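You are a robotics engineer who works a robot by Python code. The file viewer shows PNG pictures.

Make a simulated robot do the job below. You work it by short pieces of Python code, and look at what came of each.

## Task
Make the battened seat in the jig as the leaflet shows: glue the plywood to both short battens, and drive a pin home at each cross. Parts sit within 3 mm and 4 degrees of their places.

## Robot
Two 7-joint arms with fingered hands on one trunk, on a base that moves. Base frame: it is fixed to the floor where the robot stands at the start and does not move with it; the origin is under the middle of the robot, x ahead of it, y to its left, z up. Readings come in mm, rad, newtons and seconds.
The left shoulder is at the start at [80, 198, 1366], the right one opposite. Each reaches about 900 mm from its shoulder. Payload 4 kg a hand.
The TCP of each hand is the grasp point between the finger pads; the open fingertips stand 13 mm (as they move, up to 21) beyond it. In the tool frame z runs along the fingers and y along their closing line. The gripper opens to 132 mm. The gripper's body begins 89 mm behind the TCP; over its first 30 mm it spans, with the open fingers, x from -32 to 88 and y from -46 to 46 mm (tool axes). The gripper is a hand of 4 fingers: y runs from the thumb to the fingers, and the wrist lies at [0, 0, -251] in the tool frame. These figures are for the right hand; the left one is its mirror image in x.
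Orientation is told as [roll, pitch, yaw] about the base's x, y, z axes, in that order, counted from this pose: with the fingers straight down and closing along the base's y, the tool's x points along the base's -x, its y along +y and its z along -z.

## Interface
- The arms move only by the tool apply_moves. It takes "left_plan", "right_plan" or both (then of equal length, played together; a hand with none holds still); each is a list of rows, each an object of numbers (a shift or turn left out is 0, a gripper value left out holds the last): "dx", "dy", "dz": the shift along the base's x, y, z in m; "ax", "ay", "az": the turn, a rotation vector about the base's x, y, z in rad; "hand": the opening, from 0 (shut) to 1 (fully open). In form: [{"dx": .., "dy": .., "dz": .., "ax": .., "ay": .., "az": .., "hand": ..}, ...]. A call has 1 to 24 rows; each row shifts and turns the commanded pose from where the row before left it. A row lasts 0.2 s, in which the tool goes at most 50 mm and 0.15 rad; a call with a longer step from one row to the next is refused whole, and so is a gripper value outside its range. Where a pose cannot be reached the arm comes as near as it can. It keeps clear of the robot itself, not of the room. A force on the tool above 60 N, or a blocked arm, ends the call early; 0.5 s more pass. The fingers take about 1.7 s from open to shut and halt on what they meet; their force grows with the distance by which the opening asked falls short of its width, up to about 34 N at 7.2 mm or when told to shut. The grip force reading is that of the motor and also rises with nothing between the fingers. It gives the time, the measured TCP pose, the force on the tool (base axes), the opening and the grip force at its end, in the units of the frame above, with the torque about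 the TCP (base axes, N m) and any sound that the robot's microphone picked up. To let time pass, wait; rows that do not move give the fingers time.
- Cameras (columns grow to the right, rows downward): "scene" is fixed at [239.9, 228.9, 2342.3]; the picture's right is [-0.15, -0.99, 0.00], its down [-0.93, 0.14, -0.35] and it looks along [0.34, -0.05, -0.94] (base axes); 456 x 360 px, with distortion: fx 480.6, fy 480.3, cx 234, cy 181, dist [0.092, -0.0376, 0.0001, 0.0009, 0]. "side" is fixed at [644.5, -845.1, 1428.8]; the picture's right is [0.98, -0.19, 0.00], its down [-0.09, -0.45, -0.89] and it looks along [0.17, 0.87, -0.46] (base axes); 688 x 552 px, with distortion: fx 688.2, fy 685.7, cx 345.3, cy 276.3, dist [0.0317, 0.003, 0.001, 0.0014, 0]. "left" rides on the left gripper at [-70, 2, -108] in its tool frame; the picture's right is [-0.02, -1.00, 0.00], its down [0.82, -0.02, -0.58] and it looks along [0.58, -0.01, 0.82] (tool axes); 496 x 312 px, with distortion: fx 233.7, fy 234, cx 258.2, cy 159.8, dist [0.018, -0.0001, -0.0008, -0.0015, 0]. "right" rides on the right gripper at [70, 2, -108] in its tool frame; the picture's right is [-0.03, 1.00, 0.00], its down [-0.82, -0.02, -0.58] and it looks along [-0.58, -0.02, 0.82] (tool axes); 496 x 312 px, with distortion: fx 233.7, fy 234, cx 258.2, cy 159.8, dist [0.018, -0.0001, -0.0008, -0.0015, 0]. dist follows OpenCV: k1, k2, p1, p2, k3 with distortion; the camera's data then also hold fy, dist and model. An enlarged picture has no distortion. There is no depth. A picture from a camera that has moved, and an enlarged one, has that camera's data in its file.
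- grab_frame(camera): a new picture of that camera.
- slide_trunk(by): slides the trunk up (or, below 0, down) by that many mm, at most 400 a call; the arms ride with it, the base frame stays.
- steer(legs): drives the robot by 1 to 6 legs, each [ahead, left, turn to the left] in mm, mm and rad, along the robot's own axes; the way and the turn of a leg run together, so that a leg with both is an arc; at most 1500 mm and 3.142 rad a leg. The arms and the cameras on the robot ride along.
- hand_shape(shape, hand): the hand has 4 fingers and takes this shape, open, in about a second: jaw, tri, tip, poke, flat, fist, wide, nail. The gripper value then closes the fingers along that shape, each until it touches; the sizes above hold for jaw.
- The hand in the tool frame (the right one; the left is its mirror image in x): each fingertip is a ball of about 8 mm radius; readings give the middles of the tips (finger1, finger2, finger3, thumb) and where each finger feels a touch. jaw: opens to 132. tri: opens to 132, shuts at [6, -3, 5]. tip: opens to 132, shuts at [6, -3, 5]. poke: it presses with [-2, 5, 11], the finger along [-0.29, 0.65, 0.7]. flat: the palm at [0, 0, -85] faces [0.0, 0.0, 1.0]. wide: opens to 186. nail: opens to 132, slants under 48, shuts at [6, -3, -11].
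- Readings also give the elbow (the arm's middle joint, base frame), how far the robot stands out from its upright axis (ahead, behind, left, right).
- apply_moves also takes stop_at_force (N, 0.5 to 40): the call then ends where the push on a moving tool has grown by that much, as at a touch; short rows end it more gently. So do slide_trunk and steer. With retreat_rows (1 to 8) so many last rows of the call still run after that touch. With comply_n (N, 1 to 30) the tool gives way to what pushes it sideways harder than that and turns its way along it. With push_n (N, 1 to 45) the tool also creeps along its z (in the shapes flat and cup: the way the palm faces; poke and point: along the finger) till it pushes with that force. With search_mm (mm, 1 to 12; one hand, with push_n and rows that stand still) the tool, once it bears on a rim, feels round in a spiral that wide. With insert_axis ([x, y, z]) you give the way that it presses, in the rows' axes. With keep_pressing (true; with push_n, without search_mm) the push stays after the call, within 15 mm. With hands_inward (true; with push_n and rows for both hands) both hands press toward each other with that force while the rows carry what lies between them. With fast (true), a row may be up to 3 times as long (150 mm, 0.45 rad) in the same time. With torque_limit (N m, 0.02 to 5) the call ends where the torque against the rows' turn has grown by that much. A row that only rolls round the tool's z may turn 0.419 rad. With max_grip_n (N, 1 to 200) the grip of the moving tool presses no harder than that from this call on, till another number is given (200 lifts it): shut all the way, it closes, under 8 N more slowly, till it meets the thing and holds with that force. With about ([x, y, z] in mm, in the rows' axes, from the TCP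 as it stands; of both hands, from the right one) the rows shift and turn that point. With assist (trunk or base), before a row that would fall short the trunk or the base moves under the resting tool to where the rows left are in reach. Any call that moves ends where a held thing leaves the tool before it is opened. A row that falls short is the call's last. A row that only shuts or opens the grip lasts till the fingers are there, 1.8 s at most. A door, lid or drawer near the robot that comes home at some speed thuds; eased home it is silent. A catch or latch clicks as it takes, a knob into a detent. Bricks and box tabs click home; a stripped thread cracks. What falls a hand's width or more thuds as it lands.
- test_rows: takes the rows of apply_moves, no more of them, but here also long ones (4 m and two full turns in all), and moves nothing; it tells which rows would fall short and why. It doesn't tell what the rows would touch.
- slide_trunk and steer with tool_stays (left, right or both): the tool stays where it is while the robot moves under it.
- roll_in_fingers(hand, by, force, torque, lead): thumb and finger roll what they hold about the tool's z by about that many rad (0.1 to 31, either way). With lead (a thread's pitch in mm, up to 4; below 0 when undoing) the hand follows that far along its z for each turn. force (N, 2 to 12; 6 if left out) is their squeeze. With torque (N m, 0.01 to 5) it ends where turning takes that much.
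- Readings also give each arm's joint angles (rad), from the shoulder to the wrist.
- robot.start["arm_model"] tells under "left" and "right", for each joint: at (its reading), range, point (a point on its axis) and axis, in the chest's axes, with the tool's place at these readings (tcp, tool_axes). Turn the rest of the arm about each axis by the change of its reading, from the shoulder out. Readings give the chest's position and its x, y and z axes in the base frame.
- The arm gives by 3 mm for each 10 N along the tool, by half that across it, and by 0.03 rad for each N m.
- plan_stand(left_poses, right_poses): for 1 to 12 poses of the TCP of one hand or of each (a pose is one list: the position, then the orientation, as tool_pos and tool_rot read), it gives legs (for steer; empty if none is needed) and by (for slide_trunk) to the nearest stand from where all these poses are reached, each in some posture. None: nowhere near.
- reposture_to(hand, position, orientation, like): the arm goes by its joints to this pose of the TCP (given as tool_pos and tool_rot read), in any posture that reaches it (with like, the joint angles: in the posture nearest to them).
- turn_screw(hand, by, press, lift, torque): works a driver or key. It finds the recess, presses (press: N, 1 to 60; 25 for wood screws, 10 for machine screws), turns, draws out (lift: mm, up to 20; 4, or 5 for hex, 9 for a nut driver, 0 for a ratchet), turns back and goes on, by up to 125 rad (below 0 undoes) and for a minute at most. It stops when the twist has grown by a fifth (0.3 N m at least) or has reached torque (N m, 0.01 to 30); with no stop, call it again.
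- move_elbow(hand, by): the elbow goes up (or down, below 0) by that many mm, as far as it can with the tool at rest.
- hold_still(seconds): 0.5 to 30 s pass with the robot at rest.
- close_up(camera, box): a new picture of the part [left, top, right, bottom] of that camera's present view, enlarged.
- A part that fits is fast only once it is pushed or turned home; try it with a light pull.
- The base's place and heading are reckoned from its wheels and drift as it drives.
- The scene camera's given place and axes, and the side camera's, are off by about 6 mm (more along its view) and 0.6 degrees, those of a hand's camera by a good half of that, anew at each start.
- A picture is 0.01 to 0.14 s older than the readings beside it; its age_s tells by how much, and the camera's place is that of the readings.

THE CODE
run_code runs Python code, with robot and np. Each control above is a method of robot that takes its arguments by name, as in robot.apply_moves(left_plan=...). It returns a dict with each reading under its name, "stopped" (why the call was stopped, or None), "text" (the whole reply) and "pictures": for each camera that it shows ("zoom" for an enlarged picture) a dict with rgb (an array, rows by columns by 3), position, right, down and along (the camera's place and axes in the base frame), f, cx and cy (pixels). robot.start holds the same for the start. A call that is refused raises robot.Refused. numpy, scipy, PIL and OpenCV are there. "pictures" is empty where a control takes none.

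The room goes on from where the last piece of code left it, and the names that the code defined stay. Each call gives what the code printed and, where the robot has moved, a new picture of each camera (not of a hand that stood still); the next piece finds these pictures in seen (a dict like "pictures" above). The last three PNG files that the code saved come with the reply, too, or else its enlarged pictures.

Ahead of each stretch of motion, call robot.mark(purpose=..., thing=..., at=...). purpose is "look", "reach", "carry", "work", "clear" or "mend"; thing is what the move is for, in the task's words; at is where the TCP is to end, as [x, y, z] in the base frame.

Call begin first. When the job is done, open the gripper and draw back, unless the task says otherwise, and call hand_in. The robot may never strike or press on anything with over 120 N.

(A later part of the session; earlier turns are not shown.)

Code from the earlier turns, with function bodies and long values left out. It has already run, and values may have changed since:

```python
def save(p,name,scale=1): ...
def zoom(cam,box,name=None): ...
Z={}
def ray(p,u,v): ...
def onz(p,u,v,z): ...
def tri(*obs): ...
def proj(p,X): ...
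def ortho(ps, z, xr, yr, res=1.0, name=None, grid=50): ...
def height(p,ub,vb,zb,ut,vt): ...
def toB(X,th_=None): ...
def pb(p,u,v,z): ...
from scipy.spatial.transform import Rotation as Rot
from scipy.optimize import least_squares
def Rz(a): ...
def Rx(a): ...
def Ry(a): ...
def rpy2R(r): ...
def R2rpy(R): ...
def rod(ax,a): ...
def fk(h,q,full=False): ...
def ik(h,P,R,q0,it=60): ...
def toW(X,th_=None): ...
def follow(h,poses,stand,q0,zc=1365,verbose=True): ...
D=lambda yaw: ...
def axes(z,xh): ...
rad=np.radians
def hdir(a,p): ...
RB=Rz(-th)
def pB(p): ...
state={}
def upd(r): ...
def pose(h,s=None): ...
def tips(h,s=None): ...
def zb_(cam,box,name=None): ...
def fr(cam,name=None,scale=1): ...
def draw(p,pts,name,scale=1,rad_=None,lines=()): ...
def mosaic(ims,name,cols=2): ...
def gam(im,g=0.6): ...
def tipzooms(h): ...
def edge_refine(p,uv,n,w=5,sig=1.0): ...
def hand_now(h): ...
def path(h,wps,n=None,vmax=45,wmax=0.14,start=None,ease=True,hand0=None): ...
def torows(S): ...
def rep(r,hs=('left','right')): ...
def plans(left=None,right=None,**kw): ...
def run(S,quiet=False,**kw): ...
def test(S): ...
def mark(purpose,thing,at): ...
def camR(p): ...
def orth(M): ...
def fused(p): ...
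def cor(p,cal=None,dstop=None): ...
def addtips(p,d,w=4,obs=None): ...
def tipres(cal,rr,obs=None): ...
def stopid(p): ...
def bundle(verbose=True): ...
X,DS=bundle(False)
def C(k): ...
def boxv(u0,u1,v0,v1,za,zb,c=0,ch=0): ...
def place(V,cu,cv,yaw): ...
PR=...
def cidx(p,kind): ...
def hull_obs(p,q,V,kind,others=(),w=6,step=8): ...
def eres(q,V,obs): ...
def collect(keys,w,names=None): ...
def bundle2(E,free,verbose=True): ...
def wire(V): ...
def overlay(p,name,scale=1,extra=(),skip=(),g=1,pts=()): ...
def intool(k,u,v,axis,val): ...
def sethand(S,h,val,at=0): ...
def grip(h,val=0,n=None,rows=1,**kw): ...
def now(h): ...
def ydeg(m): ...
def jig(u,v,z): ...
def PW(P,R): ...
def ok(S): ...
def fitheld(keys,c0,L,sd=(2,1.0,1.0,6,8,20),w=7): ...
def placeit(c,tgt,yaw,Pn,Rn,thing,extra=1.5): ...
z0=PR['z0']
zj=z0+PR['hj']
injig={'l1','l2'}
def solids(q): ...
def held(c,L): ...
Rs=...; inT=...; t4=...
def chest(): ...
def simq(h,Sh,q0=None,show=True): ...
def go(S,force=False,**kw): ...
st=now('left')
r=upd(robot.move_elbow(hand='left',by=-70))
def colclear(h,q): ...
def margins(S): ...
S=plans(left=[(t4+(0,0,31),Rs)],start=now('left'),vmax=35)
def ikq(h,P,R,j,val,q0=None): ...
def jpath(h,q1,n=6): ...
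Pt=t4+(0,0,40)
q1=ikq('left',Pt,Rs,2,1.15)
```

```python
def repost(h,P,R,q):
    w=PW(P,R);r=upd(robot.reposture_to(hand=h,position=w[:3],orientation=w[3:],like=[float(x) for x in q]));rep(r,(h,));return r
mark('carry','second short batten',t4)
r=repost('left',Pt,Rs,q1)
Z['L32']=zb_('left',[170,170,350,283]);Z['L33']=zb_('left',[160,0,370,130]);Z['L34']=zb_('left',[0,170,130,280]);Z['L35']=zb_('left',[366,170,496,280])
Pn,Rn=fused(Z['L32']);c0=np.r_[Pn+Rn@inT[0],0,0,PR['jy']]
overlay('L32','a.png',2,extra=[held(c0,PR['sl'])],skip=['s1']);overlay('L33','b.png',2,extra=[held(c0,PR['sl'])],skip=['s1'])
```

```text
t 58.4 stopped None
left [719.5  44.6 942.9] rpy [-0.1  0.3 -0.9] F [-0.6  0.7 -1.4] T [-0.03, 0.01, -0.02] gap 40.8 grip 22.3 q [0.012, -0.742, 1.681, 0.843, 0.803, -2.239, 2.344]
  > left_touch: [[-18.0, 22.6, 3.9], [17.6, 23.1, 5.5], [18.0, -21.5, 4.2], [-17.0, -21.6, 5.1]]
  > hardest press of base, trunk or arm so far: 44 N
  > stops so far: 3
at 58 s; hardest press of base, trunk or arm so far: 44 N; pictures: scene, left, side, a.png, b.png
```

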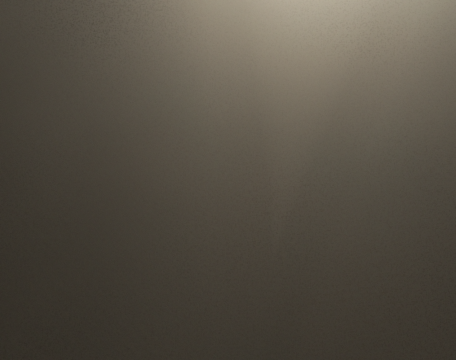

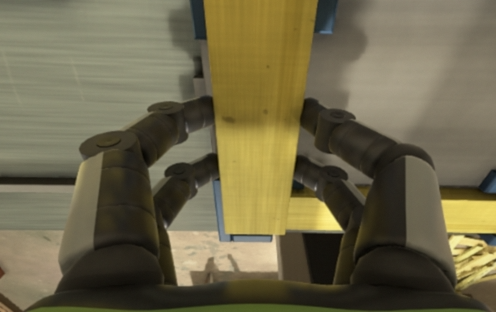

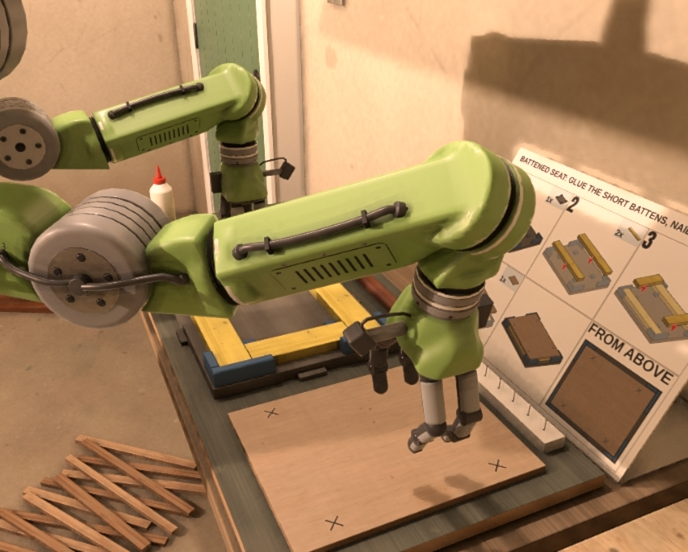

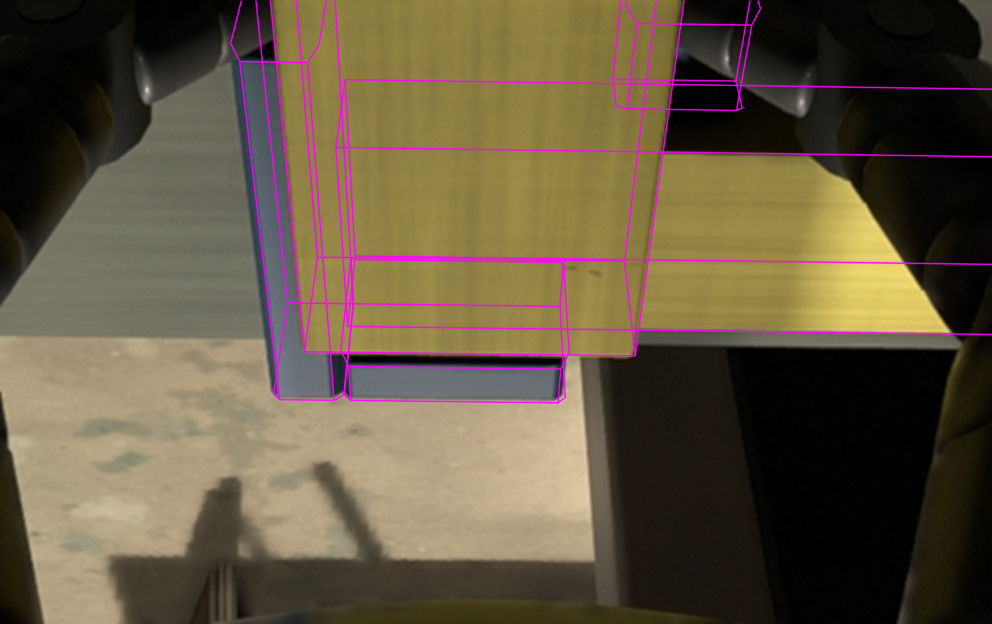

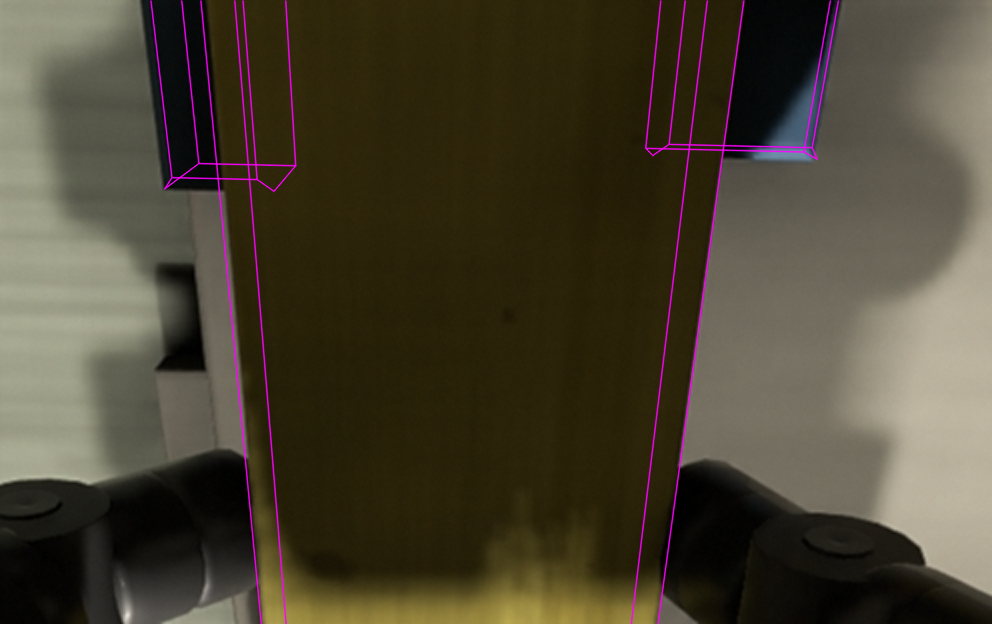

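```python
def fitstop(keys,names,w=6):
    E=collect(keys,w,lambda k,n:n in names);S_=solids(PR)
    def f(x):
        o=np.concatenate([eres(cor(Z[k],None,x),S_[n],ob)/0.8*min(1,np.sqrt(10/len(ob))) for k,n,ob in E])
        return np.r_[np.sign(o)*np.sqrt(4*np.log1p(o*o/4)),x/np.array([.7,.7,.7,2,2,2])]
    s=least_squares(f,np.zeros(6));print('stop',s.x,[(k,n,len(o)) for k,n,o in E])
    for k in keys: DS[stopid(Z[k])]=s.x
    return cor(Z[keys[0]],None,s.x)['toolf']
Pn,Rn=fitstop(['L32','L33','L34','L35'],[a+b for a in('fs','fl','st') for b in('NL','FL','NR')]+['l1'])
c0=np.r_[Pn+Rn@inT[0],0,0,PR['jy']]
c=fitheld(['L32','L33'],c0,PR['sl'],sd=(0.5,1,0.3,8,5,15));print(c0,jig(0,127.5,0))
r=placeit(c,jig(0,127.5,0),PR['jy'],Pn,Rn,'second short batten',extra=1.0)
```

```text
stop [ 0.2 -0.4  0.8  0.6 -2.1  1.6] [('L32', 'fsNL', 15), ('L32', 'flNL', 8), ('L32', 'l1', 7), ('L33', 'fsFL', 8), ('L33', 'stFL', 8), ('L35', 'flNR', 7), ('L35', 'stNR', 8), ('L35', 'l1', 15)]
held [717.7  44.3 935.8   0.4   4.3 -16.4] [(60, 0.48)]
[717.7  44.2 936.2   0.    0.  -12.8] [717.3  44.1   0. ]
to [719.   43.8 902.3] from [719.4  44.  942.8]
left end [0.01, -0.68, 1.53, 0.87, 0.73, -2.12, 2.28] min [0.01, -0.72, 1.53, 0.86, 0.73, -2.25, 2.28] max [0.01, -0.68, 1.66, 0.87, 0.81, -2.12, 2.35] err 0.001
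  column clearance 9
MARGIN left
at 58 s; hardest press of base, trunk or arm so far: 44 N; pictures: scene, side
```

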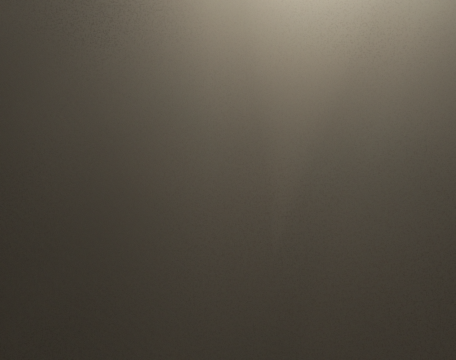

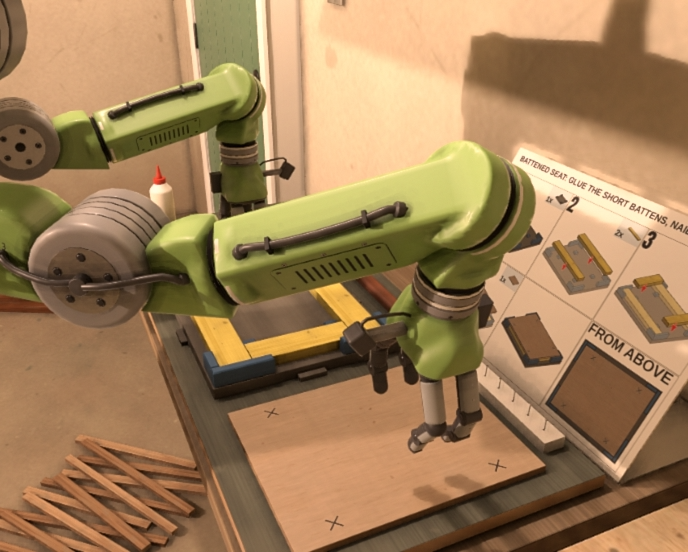

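```python
dR=Rz((PR['jy']-c[5])/1000);P1=np.array([719.0,43.8,902.3])
mark('carry','second short batten',P1)
S={'left':path('left',[(P1+(0,0,26),dR@Rn),(P1-(0,0,1),dR@Rn)],start=(Pn,Rn),vmax=5,ease=False)}
r=go(S,force=True,stop_at_force=5)
```

```text
left end [0.01, -0.68, 1.53, 0.87, 0.73, -2.12, 2.28] min [0.01, -0.72, 1.53, 0.86, 0.73, -2.25, 2.28] max [0.01, -0.68, 1.66, 0.87, 0.81, -2.12, 2.35] err 0.001
  column clearance 9
MARGIN left
t 60.7 stopped None
left [718.8  44.1 902.8] rpy [-0.3 -0.2 -0.4] F [0.5 0.4 3.9] T [0.02, 0.01, 0.0] gap 41.1 grip 22.3 q [0.012, -0.712, 1.564, 0.853, 0.723, -2.101, 2.271]
  > left_touch: [[-18.5, 22.9, 4.2], [18.0, 22.6, 5.3], [18.3, -22.9, 3.7], [-17.4, -22.7, 5.1]]
  > left joints allow a turn about the tool's z of: [5.76, -0.698]
  > hardest press of base, trunk or arm so far: 44 N
  > stops so far: 3
at 61 s; hardest press of base, trunk or arm so far: 44 N; pictures: scene, left, side
```

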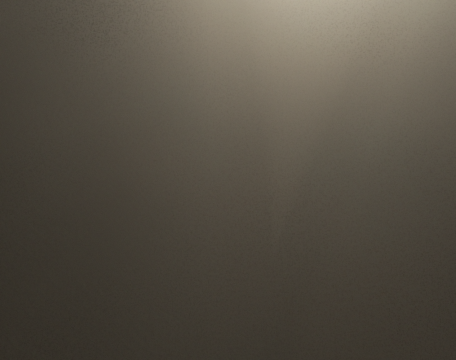

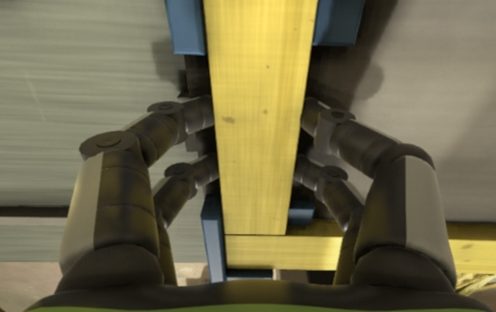

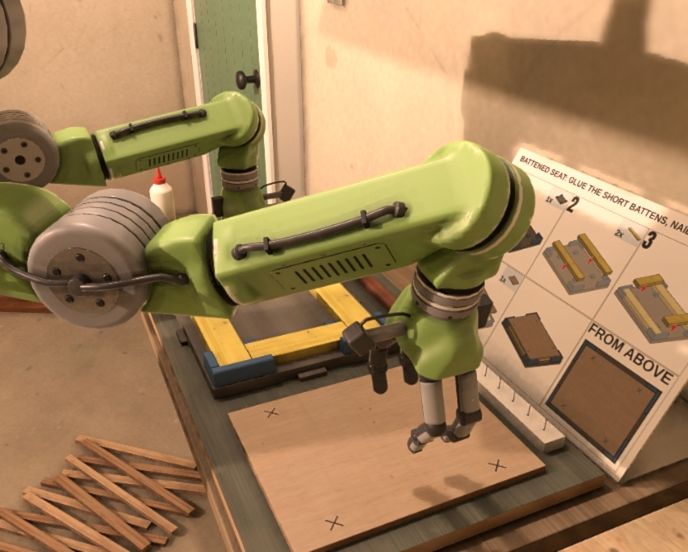

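```python
injig.add('s1');PR['s1u'],PR['s1v'],_=jig(0,127.5,0);PR['s1y']=PR['jy']+1570.8
BOT=np.array([646.5,369.5,z0])
def H(az,p,roll=0): return axes(hdir(az,p),(np.cos(rad(az))*-np.sin(rad(p)),np.sin(rad(az))*-np.sin(rad(p)),-np.cos(rad(p))))@Rz(rad(roll))
print(H(0,90).round(2))
st=now('left')
def show(h,S,q0=None,step=2):
    Q=simq(h,S,q0)
    print('  ',[(round(colclear(h,q))) for q in Q[::step]]);return Q
for az in(-25,-10,10):
    al=7;Rb=H(az,al);Gb=BOT+(0,0,46)-5*Rb[:,2]
    wp=[(st[0]+(2,2,24),None),((722,110,945),H(0,80)),((665,250,960),H(az,45)),(Gb-78*Rb[:,2]+(0,-45,22),H(az,15)),(Gb-66*Rb[:,2]+(0,0,3),Rb),(Gb,Rb)]
    S=path('left',wp,start=st);print(az,len(S));Q=show('left',S)
    for ga in(-75,-95):
      for sg in (1,-1):
        wp2=[(Gb+(0,0,35),None),((670,250,1000),H((az+ga)/2,12,sg*20)),((700,20,1020),H(ga,20,sg*80)),((740,-150,1005),H(ga,22,sg*140)),((770,-250,982),H(ga,22,sg*179)),((660,-250,982),H(ga,22,sg*179)),((660,5,982),H(ga,22,sg*179)),((770,5,982),H(ga,22,sg*179))]
        S2=path('left',wp2,start=(Gb,Rb));print('   ',ga,sg,len(S2));show('left',S2,Q[-1],3)
```

```text
[[-1.  0.  0.]
 [ 0.  1.  0.]
 [-0.  0. -1.]]
-25 17
left end [1.46, 0.19, 0.64, 0.31, 2.15, -2.28, 0.35] min [0.01, -0.93, 0.54, 0.23, 0.72, -2.52, 0.35] max [1.61, 0.33, 1.63, 1.31, 2.2, -1.88, 2.3] err 0.001
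   [9, -6, -11, -17, 5, 57, 88, 115, 102]
    -75 1 40
left end [0.51, -0.16, 0.64, 1.25, 2.11, -2.37, -2.17] min [-0.24, -0.67, 0.6, 0.31, 1.47, -2.86, -2.36] max [1.46, 0.19, 1.36, 1.79, 2.57, -1.41, 0.57] err 0.001
   [102, 88, 59, 32, 15, 20, 24, 26, 29, 49, 52, 10, 34, 88]
    -75 -1 38
left end [0.5, -0.55, 1.66, 0.03, 1.81, -1.81, 3.0] min [-0.28, -1.15, 0.64, 0.03, 1.68, -2.69, 0.35] max [1.46, 0.19, 1.66, 0.77, 2.35, -1.06, 3.0] err 0.362
   [102, 83, 49, 7, -3, -8, -18, 0, 35, 64, -11, -27, 24]
    -95 1 42
left end [0.44, 0.0, 1.12, 0.32, 2.19, -2.66, -2.36] min [-0.16, -0.64, 0.64, 0.03, 1.77, -2.86, -2.43] max [1.46, 0.19, 1.66, 1.23, 2.5, -1.86, 0.62] err 0.106
   [102, 99, 92, 72, 60, 57, 50, 40, 42, 56, 49, 14, 18, 75]
    -95 -1 39
left end [0.45, -0.24, 1.4, 0.03, 1.78, -2.07, 3.0] min [-0.18, -0.64, 0.64, 0.03, 1.76, -2.86, 0.35] max [1.46, 0.19, 1.66, 0.34, 2.44, -1.49, 3.0] err 0.412
   [102, 95, 87, 53, 58, 50, 34, 30, 35, 37, 15, 15, 32]
-10 16
left end [1.5, -0.18, 0.84, 0.57, 2.08, -1.99, 0.3] min [0.01, -0.99, 0.84, 0.52, 0.72, -2.27, 0.3] max [1.69, -0.15, 1.63, 1.41, 2.13, -1.76, 2.3] err 0.001
   [9, -6, -14, -21, 21, 87, 98, 82]
    -75 1 41
left end [0.51, -0.11, 0.55, 1.32, 2.12, -2.38, -2.14] min [-0.25, -0.62, 0.51, 0.57, 1.46, -2.78, -2.33] max [1.5, -0.11, 1.2, 1.86, 2.55, -1.41, 0.52] err 0.001
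   [78, 75, 57, 39, 17, 23, 31, 34, 34, 49, 45, 7, 29, 86]
    -75 -1 39
left end [0.5, -0.55, 1.66, 0.03, 1.81, -1.81, 3.0] min [-0.28, -1.15, 0.84, 0.03, 1.68, -2.56, 0.3] max [1.5, -0.18, 1.66, 0.77, 2.32, -1.05, 3.0] err 0.363
   [78, 73, 52, 15, -5, -7, -13, -13, 28, 43, 28, -28, 19]
    -95 1 43
left end [0.44, 0.0, 1.12, 0.31, 2.19, -2.66, -2.36] min [-0.17, -0.63, 0.84, 0.03, 1.77, -2.86, -2.43] max [1.5, 0.0, 1.66, 1.24, 2.5, -1.86, 0.64] err 0.076
   [78, 76, 69, 67, 55, 54, 62, 42, 41, 48, 67, 38, 12, 39, 115]
    -95 -1 40
left end [0.45, -0.24, 1.4, 0.03, 1.78, -2.07, 3.0] min [-0.18, -0.64, 0.84, 0.03, 1.76, -2.86, 0.3] max [1.5, -0.14, 1.66, 0.61, 2.46, -1.49, 3.0] err 0.412
   [78, 75, 65, 46, 38, 62, 38, 31, 38, 38, 39, 10, 24, 75]
10 16
left end [1.48, -0.51, 0.81, 0.99, 1.97, -1.52, 0.19] min [0.01, -1.09, 0.81, 0.84, 0.69, -2.16, 0.19] max [1.74, -0.51, 1.63, 1.61, 2.01, -1.42, 2.3] err 0.001
   [9, -7, -17, -22, -3, 87, 96, 79]
    -75 1 43
left end [0.51, -0.07, 0.45, 1.4, 2.14, -2.39, -2.12] min [-0.25, -0.56, 0.41, 0.99, 1.46, -2.72, -2.31] max [1.49, -0.07, 1.02, 1.92, 2.53, -1.42, 0.47] err 0.001
   [72, 73, 62, 47, 31, 20, 36, 42, 44, 45, 60, 50, 26, 50, 104]
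    -75 -1 40
left end [0.5, -0.55, 1.66, 0.03, 1.81, -1.81, 3.0] min [-0.28, -1.15, 0.81, 0.03, 1.68, -2.51, 0.19] max [1.49, -0.49, 1.66, 1.06, 2.22, -1.06, 3.0] err 0.361
   [72, 72, 57, 30, -7, 1, -8, -19, 13, 40, 61, -34, 10, 27]
    -95 1 45
left end [0.44, 0.0, 1.12, 0.31, 2.19, -2.66, -2.36] min [-0.17, -0.63, 0.81, 0.03, 1.77, -2.86, -2.43] max [1.49, 0.0, 1.66, 1.24, 2.63, -1.52, 0.61] err 0.05
   [72, 74, 67, 55, 45, 46, 53, 53, 40, 42, 55, 53, 16, 18, 75]
    -95 -1 42
left end [0.45, -0.24, 1.4, 0.03, 1.78, -2.07, 3.0] min [-0.18, -0.64, 0.81, 0.03, 1.76, -2.86, 0.19] max [1.49, -0.24, 1.66, 1.05, 2.38, -1.49, 3.0] err 0.412
   [72, 73, 63, 48, 20, 37, 49, 34, 30, 35, 37, 14, 16, 32]
at 61 s; hardest press of base, trunk or arm so far: 44 N; pictures: none, as the robot has not moved
```

```python
def handpts(h,g):
    s=1 if h=='right' else -1;yt=g/2+8;yd=np.interp(g,[0,45,65,132],[25,41,48,67.6]);ym=np.interp(g,[0,65,132],[47,54,55]);P=[]
    for x in(-18,18):
        for sy in(-1,1):
            J=np.array([(x,sy*yt,5,9.5),(x,sy*yd,-17,11.5),(x,sy*ym,-50,13.5),(x,sy*30,-95,14)])
            P+=list(J)+list((J[1:]+J[:-1])/2)
    P+=[(0,18,-112,33),(0,-18,-112,33),(0,0,-140,40),(0,0,-175,35),(0,0,-215,40),(0,0,-251,52),(s*72,0,-112,20),(s*50,0,-120,10),(-s*35,0,-130,20)]
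    return np.array(P,float)
def dbox(p,lo,hi):
    d=np.maximum(np.array(lo)-p,p-np.array(hi));return np.linalg.norm(np.maximum(d,0),axis=1)+np.minimum(d.max(1),0)
def dcyl(p,c,r,za,zb):
    d=np.stack([np.linalg.norm(p[:,:2]-c[:2],axis=1)-r,np.maximum(za-p[:,2],p[:,2]-zb)],1);return np.linalg.norm(np.maximum(d,0),axis=1)+np.minimum(d.max(1),0)
OBS={'bench':lambda p:dbox(p,(535,-580,800),(1150,410,z0)),'jig':lambda p:dbox(p,(579,-249,z0),(852,82,910.5)),
 'bottle':lambda p:np.minimum(np.minimum(dcyl(p,BOT,23.5,z0,z0+88),dcyl(p,BOT,12,z0,z0+104)),dcyl(p,BOT,5,z0,z0+129))}
def clear(h,S,names,extra=None):
    out={n:[] for n in names}
    for P,R,g in S:
        hp=handpts(h,g*132)
        if extra is not None: hp=np.vstack([hp,extra])
        w=P+hp[:,:3]@R.T
        for n in names: out[n].append((OBS[n](w)-hp[:,3]).min())
    return {n:np.round(v).astype(int) for n,v in out.items()}
def tilt(R,z):
    z=np.array(z,float);z/=np.linalg.norm(z);a=np.cross(R[:,2],z);n=np.linalg.norm(a)
    return Rot.from_rotvec(a/n*np.arctan2(n,R[:,2]@z)).as_matrix()@R if n>1e-9 else R
al=7
for az,w2,w3 in[(-8,((735,100,945),-85,60),((630,235,955),-55,32)),(-8,((740,110,945),-95,58),((625,240,950),-58,30)),(5,((740,110,945),-95,58),((615,245,950),-55,30)),(-8,((750,130,945),-90,65),((630,255,960),-55,35))]:
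    Rb=H(az,al);Gb=BOT+(0,0,46)-5*Rb[:,2];R2=tilt(st[1],hdir(*w2[1:]));R3=tilt(H(az,45),hdir(*w3[1:]))
    wp=[(st[0]+(8,1,23),tilt(st[1],hdir(-90,87)),54/132),(w2[0],R2,0.6),(w3[0],R3),(Gb-76*Rb[:,2]+(0,-35,16),H(az-14,13)),(Gb-62*Rb[:,2]+(0,0,2),Rb),(Gb,Rb)]
    S=path('left',wp,start=st,hand0=54/132);print(az,len(S));Q=show('left',S,step=1);print(clear('left',S,['bench','jig','bottle']))
```

```text
-8 21
left end [1.5, -0.22, 0.84, 0.61, 2.07, -1.95, 0.29] min [0.01, -0.7, 0.84, 0.43, 0.72, -2.68, 0.29] max [1.67, -0.18, 1.64, 0.85, 2.2, -1.95, 2.28] err 0.0
   [9, 5, 1, 13, 29, 39, 29, 18, 7, 16, 33, 48, 59, 71, 82, 89, 93, 94, 89, 82, 78]
{'bench': array([18, 36, 43, 43, 40, 37, 37, 37, 37, 38, 39, 41, 43, 44, 44, 44, 42, 33, 24, 20, 18]), 'jig': array([-23,  -6,   3,  15,  34,  44,  45,  51,  65,  84, 104, 123, 141, 160, 180, 200, 217, 235, 236, 231, 228]), 'bottle': array([242, 241, 231, 211, 188, 167, 140, 110,  80,  54,  38,  21,  13,   9,   8,  16,  27,  40,  30,  15,  15])}
-8 22
left end [1.5, -0.22, 0.84, 0.62, 2.07, -1.95, 0.3] min [0.01, -0.7, 0.84, 0.32, 0.72, -2.74, 0.3] max [1.67, -0.18, 1.63, 0.85, 2.21, -1.95, 2.28] err 0.0
   [9, 5, 5, 24, 47, 70, 58, 44, 30, 20, 29, 44, 54, 63, 73, 82, 89, 93, 94, 90, 82, 78]
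{'bench': array([18, 36, 43, 44, 41, 36, 35, 34, 33, 32, 32, 33, 35, 38, 40, 42, 43, 42, 34, 24, 20, 18]), 'jig': array([-23,  -5,   2,  16,  36,  45,  47,  53,  64,  79,  96, 114, 130, 146, 164, 182, 200, 217, 235, 236, 231, 228]), 'bottle': array([242, 241, 231, 210, 186, 164, 140, 112,  82,  56,  38,  29,  12,   9,   8,   8,  15,  27,  40,  31,  15,  15])}
5 23
left end [1.49, -0.48, 0.95, 0.77, 2.0, -1.65, 0.19] min [0.01, -0.7, 0.95, 0.3, 0.72, -2.72, 0.19] max [1.71, -0.27, 1.63, 0.85, 2.09, -1.65, 2.28] err 0.0
   [9, 5, 4, 23, 45, 70, 58, 41, 24, 20, 35, 50, 57, 65, 75, 85, 94, 99, 100, 101, 94, 80, 74]
{'bench': array([18, 35, 43, 44, 41, 36, 35, 34, 32, 31, 31, 31, 33, 36, 38, 40, 42, 43, 42, 33, 24, 20, 18]), 'jig': array([-23,  -6,   2,  15,  35,  45,  48,  55,  70,  88, 107, 124, 134, 142, 151, 160, 169, 181, 195, 211, 215, 215, 215]), 'bottle': array([242, 241, 232, 212, 188, 166, 140, 106,  73,  47,  34,  18,  14,  18,  20,  20,  23,  27,  34,  41,  30,  15,  15])}
-8 21
left end [1.5, -0.22, 0.86, 0.59, 2.07, -1.95, 0.29] min [0.01, -0.7, 0.86, 0.41, 0.72, -2.66, 0.29] max [1.67, -0.19, 1.63, 0.85, 2.19, -1.95, 2.28] err 0.001
   [9, 5, 7, 33, 62, 59, 46, 31, 20, 29, 43, 53, 63, 74, 83, 90, 93, 94, 89, 82, 78]
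{'bench': array([18, 35, 44, 45, 42, 42, 42, 43, 44, 45, 45, 47, 48, 48, 46, 45, 41, 33, 24, 20, 18]), 'jig': array([-23,  -6,   7,  27,  39,  49,  64,  80,  98, 115, 132, 147, 160, 173, 188, 203, 218, 235, 235, 231, 228]), 'bottle': array([242, 241, 227, 192, 157, 132, 104,  75,  47,  26,  12,   9,   5,   4,   7,  17,  28,  41,  30,  15,  15])}
at 61 s; hardest press of base, trunk or arm so far: 44 N; pictures: none, as the robot has not moved
```

```python
mark('clear','second short batten',st[0]+(14,1,23))
r=grip('left',54/132)
st=now('left');az=5;al=7
Rb=H(az,al);Gb=BOT+(0,0,46)-5*Rb[:,2];R2=tilt(st[1],hdir(-95,58));R3=tilt(H(az,45),hdir(-55,30))
wp=[(st[0]+(15,1,22),tilt(st[1],hdir(-90,87))),((755,108,946),R2),((612,243,950),R3),(Gb-78*Rb[:,2]+(0,-35,16),H(az-14,13)),(Gb-64*Rb[:,2]+(0,0,3),Rb)]
S={'left':path('left',wp,start=st)};sethand(S,'left',80/132,at=2)
Q=show('left',S['left'],step=1);cl=clear('left',S['left'],['bench','jig','bottle']);print(cl)
if min(colclear('left',q) for q in Q)>5 and cl['bottle'].min()>10:
    mark('reach','glue bottle',Gb)
    r=go(S,force=True)
```

```text
t 62.7 stopped None
left [719.   44.  902.9] rpy [-0.2  0.  -0.4] F [ 0.1 -1.   1.5] T [0.01, -0.01, 0.03] gap 55.1 grip 0.0 q [0.012, -0.71, 1.566, 0.85, 0.724, -2.105, 2.272]
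  > left_mean force: [-0.07, -0.09, 0.72]
  > left_touch: [-, [18.8, 35.6, 14.6], -, -]
  > right_mean force: [0.14, -0.04, -0.03]
  > left joints allow a turn about the tool's z of: [5.76, -0.698]
  > hardest press of base, trunk or arm so far: 44 N
  > stops so far: 3
left end [1.7, -0.53, 1.02, 0.77, 2.06, -1.92, 0.31] min [0.02, -0.7, 1.02, 0.29, 0.72, -2.72, 0.31] max [1.72, -0.19, 1.61, 0.84, 2.09, -1.92, 2.28] err 0.0
   [9, 5, 12, 33, 58, 82, 66, 44, 24, 23, 39, 53, 60, 69, 80, 90, 99, 100, 100, 100, 101]
{'bench': array([18, 33, 42, 42, 40, 37, 36, 34, 32, 31, 30, 31, 34, 36, 39, 41, 42, 44, 39, 33, 29]), 'jig': array([-23,  -8,   1,  20,  38,  47,  49,  56,  72,  91, 109, 125, 135, 144, 153, 163, 174, 188, 201, 211, 215]), 'bottle': array([242, 243, 236, 216, 194, 172, 144, 106,  69,  45,  32,  18,  18,  21,  23,  23,  26,  32,  38,  42,  45])}
left end [1.7, -0.53, 1.02, 0.77, 2.06, -1.92, 0.31] min [0.02, -0.7, 1.02, 0.29, 0.72, -2.72, 0.31] max [1.72, -0.19, 1.61, 0.84, 2.09, -1.92, 2.28] err 0.0
  column clearance 5
MARGIN left
t 67.7 stopped None
left [577.5 363.8 926.5] rpy [  1.4 -82.7   3.7] F [-0.3 -0.2 -1.2] T [-0.02, -0.0, 0.01] gap 77.7 grip 0.0 q [1.707, -0.565, 1.112, 0.686, 2.056, -1.915, 0.272]
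  > left joints allow a turn about the tool's z of: [3.491, -2.967]
  > hardest press of base, trunk or arm so far: 44 N
  > stops so far: 3
at 68 s; hardest press of base, trunk or arm so far: 44 N; pictures: scene, left, side
```

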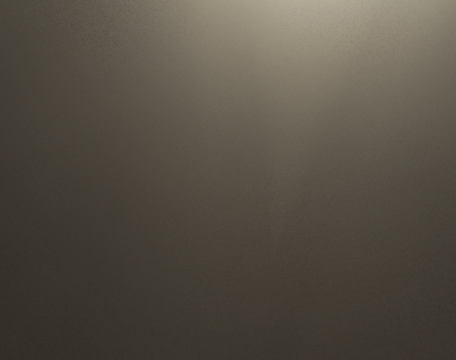

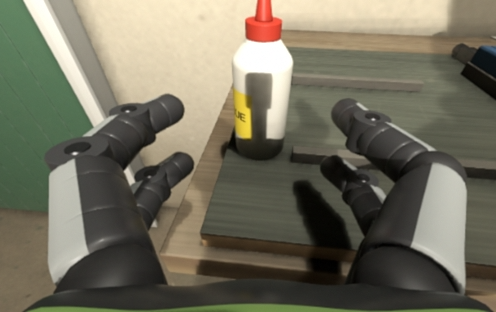

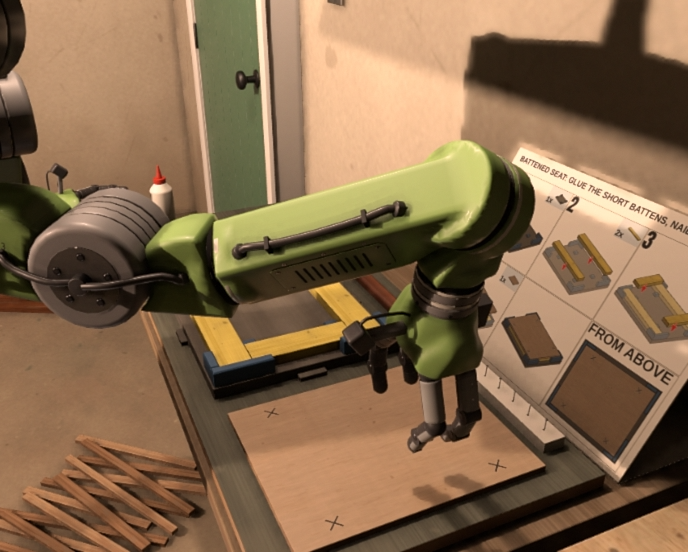

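```python
Z['L36']=zb_('left',[180,0,350,170],'a.png');Z['s19']=zb_('side',[120,155,230,243],'b.png')
def circ(c,r,z): return [np.array([c[0]+r*np.cos(a),c[1]+r*np.sin(a),z]) for a in np.linspace(0,2*np.pi,25)]
def botl(c): return [circ(c,22.5,z0+4),circ(c,22.5,z0+80),circ(c,12,z0+104),circ(c,2,z0+129)]
draw(C('L36'),[],'a.png',2,lines=botl(BOT));draw(C('s19'),[],'b.png',1,lines=botl(BOT))
```

```text
at 68 s; hardest press of base, trunk or arm so far: 44 N; pictures: a.png, b.png
```

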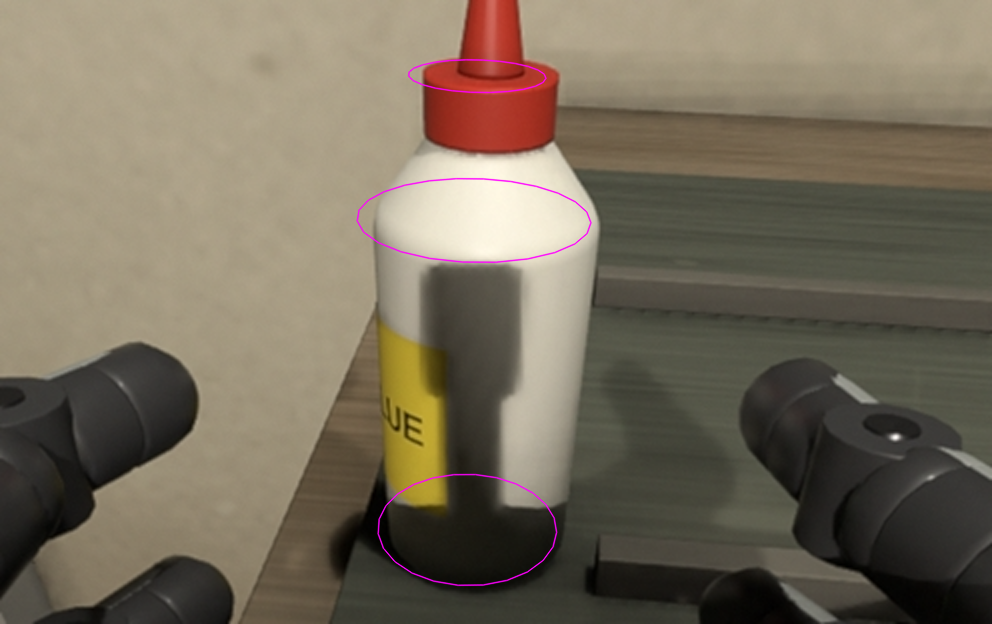

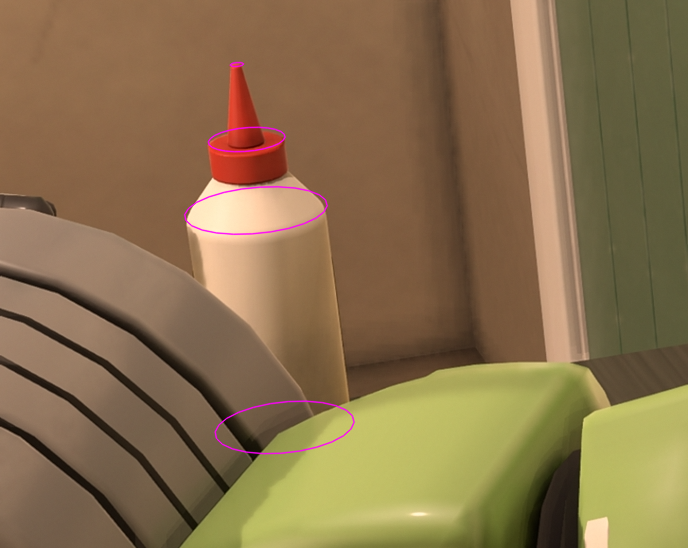

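```python
BOT=np.array([646.6,367.0,z0]);Gb=BOT+(0,0,45)-5*Rb[:,2]
mark('reach','glue bottle',Gb)
S={'left':path('left',[(Gb-25*Rb[:,2],Rb),(Gb,Rb)],start=fused(Z['L36']),vmax=22)}
print(clear('left',S['left'],['bench','bottle']))
r=go(S)
if r and not r['stopped'] and np.linalg.norm(state['left_contact_force'])<3:
    r=grip('left',0,5)
    print(state['left_fingertips'])
```

```text
{'bench': array([28, 27, 23, 20, 18, 17]), 'bottle': array([44, 38, 27, 19, 15, 15])}
left end [1.49, -0.52, 1.04, 0.68, 2.01, -1.64, 0.14] min [1.49, -0.56, 1.04, 0.68, 2.01, -1.91, 0.14] max [1.7, -0.52, 1.11, 0.68, 2.05, -1.64, 0.27] err 0.0
  column clearance 73
t 69.2 stopped None
left [641.9 365.9 913.6] rpy [  1.1 -82.8   3.9] F [-0.  -0.5  0.6] T [0.0, -0.02, -0.01] gap 77.7 grip 0.1 q [1.494, -0.513, 1.049, 0.66, 2.007, -1.642, 0.131]
  > left joints allow a turn about the tool's z of: [3.316, -2.967]
  > hardest press of base, trunk or arm so far: 44 N
  > stops so far: 3
t 71.1 stopped None
left [641.7 365.5 914.1] rpy [ -0.9 -83.2   5.8] F [-0.3  0.2 -0.2] T [-0.01, 0.01, 0.03] gap 40.0 grip 5.4 q [1.494, -0.51, 1.047, 0.656, 2.014, -1.646, 0.133]
  > left_mean force: [-0.03, 0.12, -0.09]
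  > left_touch: [[-18.5, 21.4, 4.0], [17.1, 22.4, 7.0], [18.2, -21.7, 5.4], [-19.1, -20.5, 4.7]]
  > right_mean force: [0.11, -0.24, -0.11]
  > left joints allow a turn about the tool's z of: [3.316, -2.967]
  > hardest press of base, trunk or arm so far: 44 N
  > stops so far: 3
[[-18.4, 28.0, 5.2], [18.1, 28.3, 5.0], [17.5, -27.5, 5.0], [-17.7, -29.0, 4.9]]
at 71 s; hardest press of base, trunk or arm so far: 44 N; pictures: scene, left, side
```

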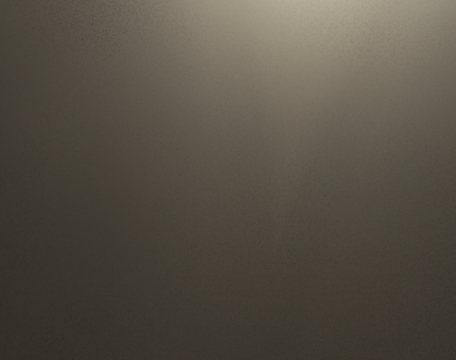

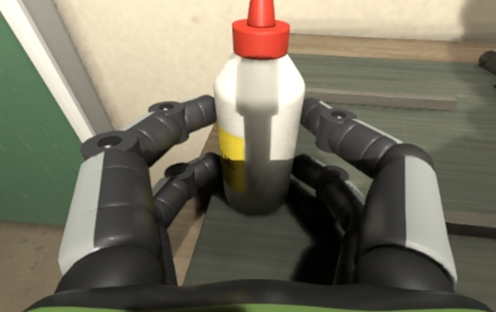

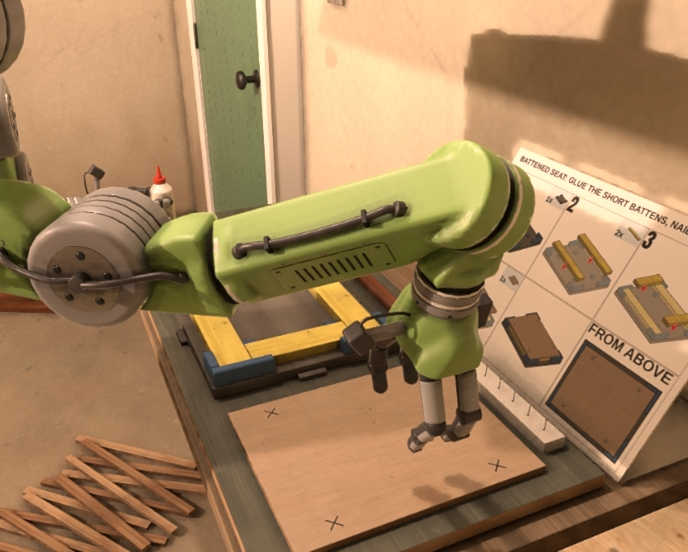

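```python
Z['L37']=fr('left');Pg,Rg_=fused(Z['L37']);Gb_=(Pg.copy(),Rg_.copy())
tipT=Rg_.T@(BOT+(0,0,129)-Pg);botT=Rg_.T@(BOT-Pg);print(tipT,botT)
bpts=np.array([np.r_[botT+(tipT-botT)*a/129,rr] for a,rr in((20,23),(45,22),(68,22),(97,12),(112,5),(127,2))])
zbt=zj+16.2
def attip(T,R): return (np.array(T,float)-R@tipT,R)
OBS['frame']=lambda p:dbox(p,(594,-234,z0),(837,68,zbt))
OBS['fences']=lambda p:np.min([dbox(p,V.min(0),V.max(0)) for n,V in solids(PR).items() if n[0]=='f'],0)
def gluepath(ga,be,ro):
    Rgl=H(ga,be,ro);A=jig(-52,-127.5,zbt+4.5)
    wp=[(Pg+(2,-2,32),None),((680,260,985),H(-30,14,8)),((735,10,985),H(ga,be,50)),attip(A+(5,25,75),H(ga,be,85)),attip(A+(0,0,30),H(ga,be,130)),attip(A,Rgl)]
    return wp,Rgl,A
for ga,be,ro in((-75,22,172),(-82,22,170),(-70,20,165)):
    wp,Rgl,A=gluepath(ga,be,ro);S=path('left',wp,start=(Pg,Rg_),hand0=0);print(ga,len(S),'nozzle',Rgl@(tipT-botT)/129)
    Q=show('left',S);S=[(a,b,40/132) for a,b,_ in S];print(clear('left',S[::2],['bench','frame','fences'],bpts))
    wp2=[attip(jig(52,-127.5,zbt+4.5),Rgl),attip(jig(55,0,zbt+25),Rgl),attip(jig(52,127.5,zbt+4.5),Rgl),attip(jig(-52,127.5,zbt+4.5),Rgl)]
    S2=path('left',wp2,start=S[-1][:2],hand0=40/132);show('left',S2,Q[-1],1);print(clear('left',S2,['frame','fences']))
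```

```text
[-84.1   0.7  -5.2] [44.   1.  10.1]
-75 33 nozzle [-0.3  0.4 -0.9]
left end [-0.21, -0.63, 0.73, 1.63, 1.49, -1.43, -2.25] min [-0.21, -0.63, 0.73, 0.65, 1.49, -2.42, -2.25] max [1.49, -0.49, 1.27, 1.63, 2.19, -1.43, 0.45] err 0.001
   [73, 71, 63, 49, 38, 25, 21, 31, 32, 20, 11, 15, 22, 28, 35, 43, 47]
{'bench': array([-3, 38, 59, 68, 69, 70, 72, 72, 70, 63, 61, 63, 69, 65, 51, 42, 38]), 'frame': array([228, 229, 211, 177, 136,  94,  55,  38,  36,  29,  27,  29,  35,  31,  17,   8,   4]), 'fences': array([214, 214, 196, 161, 120,  81,  51,  38,  51,  90,  67,  57,  45,  32,  22,  17,  15])}
left end [0.66, -0.51, 0.93, 1.26, 2.28, -2.62, -1.97] min [-0.21, -0.63, 0.71, 1.11, 1.49, -2.62, -2.25] max [0.66, -0.16, 0.93, 1.63, 2.28, -1.43, -1.97] err 0.0
   [47, 43, 38, 45, 47, 49, 57, 67, 77, 88, 81, 56, 39, 30]
{'frame': array([35, 35, 35, 35, 42, 50, 55, 54, 48, 53, 48, 48, 48, 48]), 'fences': array([48, 49, 41, 41, 52, 66, 82, 57, 44, 47, 49, 50, 53, 53])}
-82 33 nozzle [-0.2  0.4 -0.9]
left end [-0.18, -0.53, 0.7, 1.57, 1.61, -1.61, -2.2] min [-0.18, -0.56, 0.7, 0.64, 1.61, -2.55, -2.2] max [1.49, -0.38, 1.27, 1.57, 2.26, -1.61, 0.45] err 0.001
   [73, 71, 63, 49, 39, 29, 34, 47, 52, 40, 30, 29, 29, 30, 33, 36, 39]
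{'bench': array([-3, 38, 60, 68, 69, 70, 72, 71, 71, 65, 60, 62, 67, 68, 53, 42, 38]), 'frame': array([228, 229, 210, 174, 135,  97,  60,  39,  38,  31,  26,  28,  33,  34,  19,   9,   4]), 'fences': array([214, 214, 194, 159, 120,  84,  56,  38,  49,  82,  64,  52,  47,  34,  23,  17,  14])}
left end [0.62, -0.45, 0.98, 1.13, 2.44, -2.82, -1.81] min [-0.18, -0.53, 0.66, 1.01, 1.61, -2.82, -2.22] max [0.62, -0.05, 0.98, 1.57, 2.44, -1.61, -1.81] err 0.0
   [39, 37, 41, 58, 64, 68, 76, 85, 95, 106, 99, 71, 51, 41]
{'frame': array([35, 35, 35, 35, 42, 50, 55, 54, 49, 52, 47, 47, 47, 47]), 'fences': array([49, 49, 40, 40, 51, 63, 79, 54, 42, 45, 49, 49, 55, 55])}
-70 31 nozzle [-0.4  0.3 -0.9]
left end [-0.2, -0.69, 0.76, 1.61, 1.48, -1.31, -2.19] min [-0.2, -0.69, 0.76, 0.65, 1.48, -2.34, -2.19] max [1.49, -0.5, 1.27, 1.61, 2.16, -1.31, 0.45] err 0.001
   [73, 71, 63, 49, 36, 20, 15, 23, 16, 5, 6, 16, 24, 32, 41, 46]
{'bench': array([-3, 38, 60, 68, 69, 71, 71, 71, 66, 58, 60, 64, 71, 57, 44, 38]), 'frame': array([228, 229, 211, 175, 131,  84,  45,  37,  32,  24,  26,  30,  37,  23,  10,   4]), 'fences': array([214, 214, 195, 160, 116,  73,  42,  35,  67,  84,  65,  53,  39,  26,  19,  16])}
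left end [0.69, -0.52, 0.92, 1.26, 2.21, -2.49, -1.94] min [-0.2, -0.69, 0.74, 1.09, 1.48, -2.49, -2.19] max [0.69, -0.19, 0.92, 1.61, 2.21, -1.31, -1.94] err 0.0
   [46, 42, 36, 40, 40, 43, 52, 61, 72, 83, 77, 53, 36, 28]
{'frame': array([32, 32, 32, 32, 39, 46, 52, 51, 45, 49, 44, 44, 44, 44]), 'fences': array([51, 48, 39, 39, 46, 66, 81, 56, 43, 46, 41, 41, 51, 51])}
at 71 s; hardest press of base, trunk or arm so far: 44 N; pictures: none, as the robot has not moved
```

```python
wp,Rgl,A=gluepath(-78,21,176)
S={'left':path('left',wp,start=(Pg,Rg_))}
mark('carry','glue bottle',wp[-1][0])
r=go(S)
Z['s20']=zb_('side',[235,285,345,373],'a.png')
P_,R_=now('left');print(P_+R_@tipT,A)
draw(C('s20'),[P_+R_@tipT,(P_+R_@tipT)*[1,1,0]+[0,0,zbt]],'a.png')
```

```text
left end [-0.2, -0.61, 0.71, 1.63, 1.56, -1.49, -2.33] min [-0.2, -0.61, 0.71, 0.65, 1.56, -2.47, -2.33] max [1.49, -0.43, 1.27, 1.63, 2.22, -1.49, 0.45] err 0.001
  column clearance 19
t 79.2 stopped None
left [ 675.6 -241.1  984.1] rpy [ 10.1  68.8 113. ] F [-0.3  0.3 -1.7] T [-0.0, -0.01, 0.01] gap 39.8 grip 5.4 q [-0.201, -0.609, 0.696, 1.648, 1.557, -1.492, -2.328]
  > left_touch: [[-17.2, 21.4, 4.3], [18.1, 21.8, 6.0], [17.5, -22.1, 6.0], [-18.3, -21.3, 4.2]]
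  > left joints allow a turn about the tool's z of: [0.698, -5.76]
  > hardest press of base, trunk or arm so far: 44 N
  > stops so far: 3
[ 662.9 -209.3  907.6] [ 662.  -210.2  907.7]
at 79 s; hardest press of base, trunk or arm so far: 44 N; pictures: scene, left, side, a.png
```

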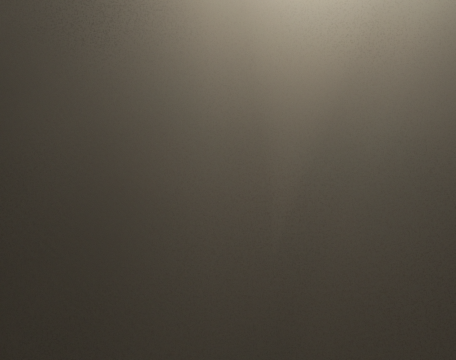

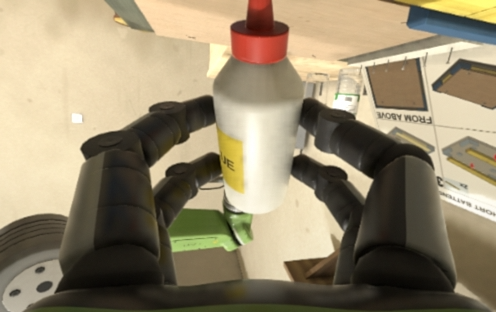

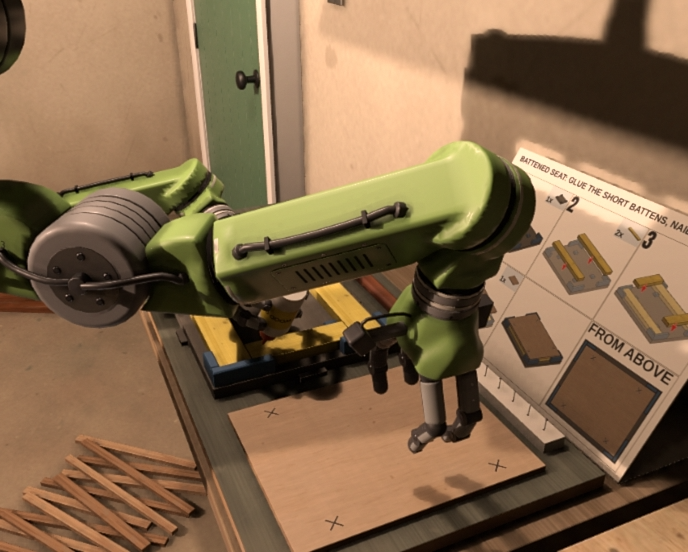

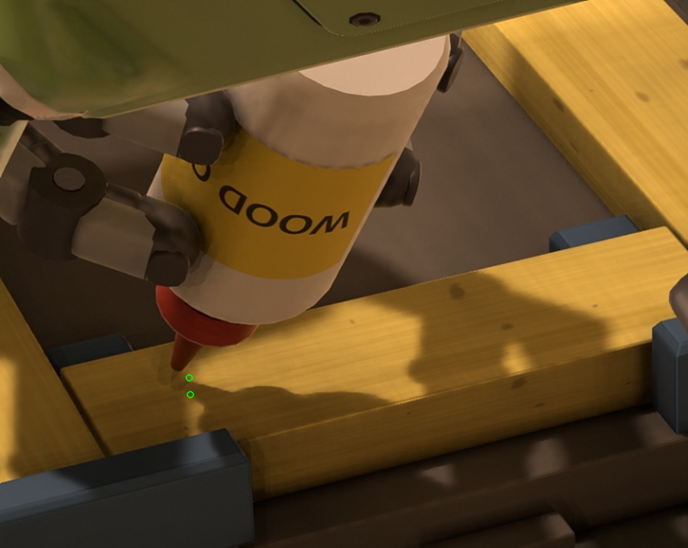

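```python
ud=jig(1,0,0)-jig(0,0,0)
def lin(h,d,n,hand=None,**kw):
    w=RB.T@np.array(d,float)/1000/n;row=dict(dx=float(w[0]),dy=float(w[1]),dz=float(w[2]))
    if hand is not None: row['hand']=hand
    r=upd(robot.apply_moves(**{h+'_plan':[row]*n},**kw));return r
mark('work','glue on the short batten',P_+ud*107+(0,0,-1))
r=lin('left',ud*35+(0,0,-1),6,hand=0.0,max_grip_n=13);g1=(r['t'],state['left_grasp_force'],state['left_finger_gap'])
r2=grip('left',0,5);print(g1);rep(r,('left',))
Z['s21']=zb_('side',[235,285,345,373],'a.png')
```

```text
t 81.4 stopped None
left [ 710.4 -241.9  982.7] rpy [ 10.2  68.8 113. ] F [-0.4 -0.8 -1.3] T [0.0, 0.0, -0.01] gap 39.6 grip 5.8 q [-0.18, -0.49, 0.686, 1.545, 1.571, -1.518, -2.323]
  > left_mean force: [-0.08, 0.19, -1.45]
  > left_touch: [[-18.1, 21.2, 3.0], [18.6, 22.4, 6.2], [17.5, -22.4, 5.6], [-17.6, -20.8, 3.6]]
  > right_mean force: [0.16, -0.12, 0.09]
  > left joints allow a turn about the tool's z of: [0.698, -5.585]
  > hardest press of base, trunk or arm so far: 44 N
  > stops so far: 3
(80.7, 12.8, 38.8)
t 80.7 stopped None
left [ 710.4 -241.9  982.7] rpy [ 10.2  68.8 113. ] F [-0.4 -0.8 -1.3] T [0.0, 0.0, -0.01] gap 39.6 grip 5.8 q [-0.18, -0.49, 0.686, 1.545, 1.571, -1.518, -2.323]
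  > left_touch: [[-18.3, 21.6, 4.1], [17.2, 22.3, 5.4], [18.5, -21.5, 6.4], [-18.6, -20.3, 4.2]]
  > left joints allow a turn about the tool's z of: [0.698, -5.585]
  > hardest press of base, trunk or arm so far: 44 N
  > stops so far: 3
at 81 s; hardest press of base, trunk or arm so far: 44 N; pictures: scene, left, side, a.png
```

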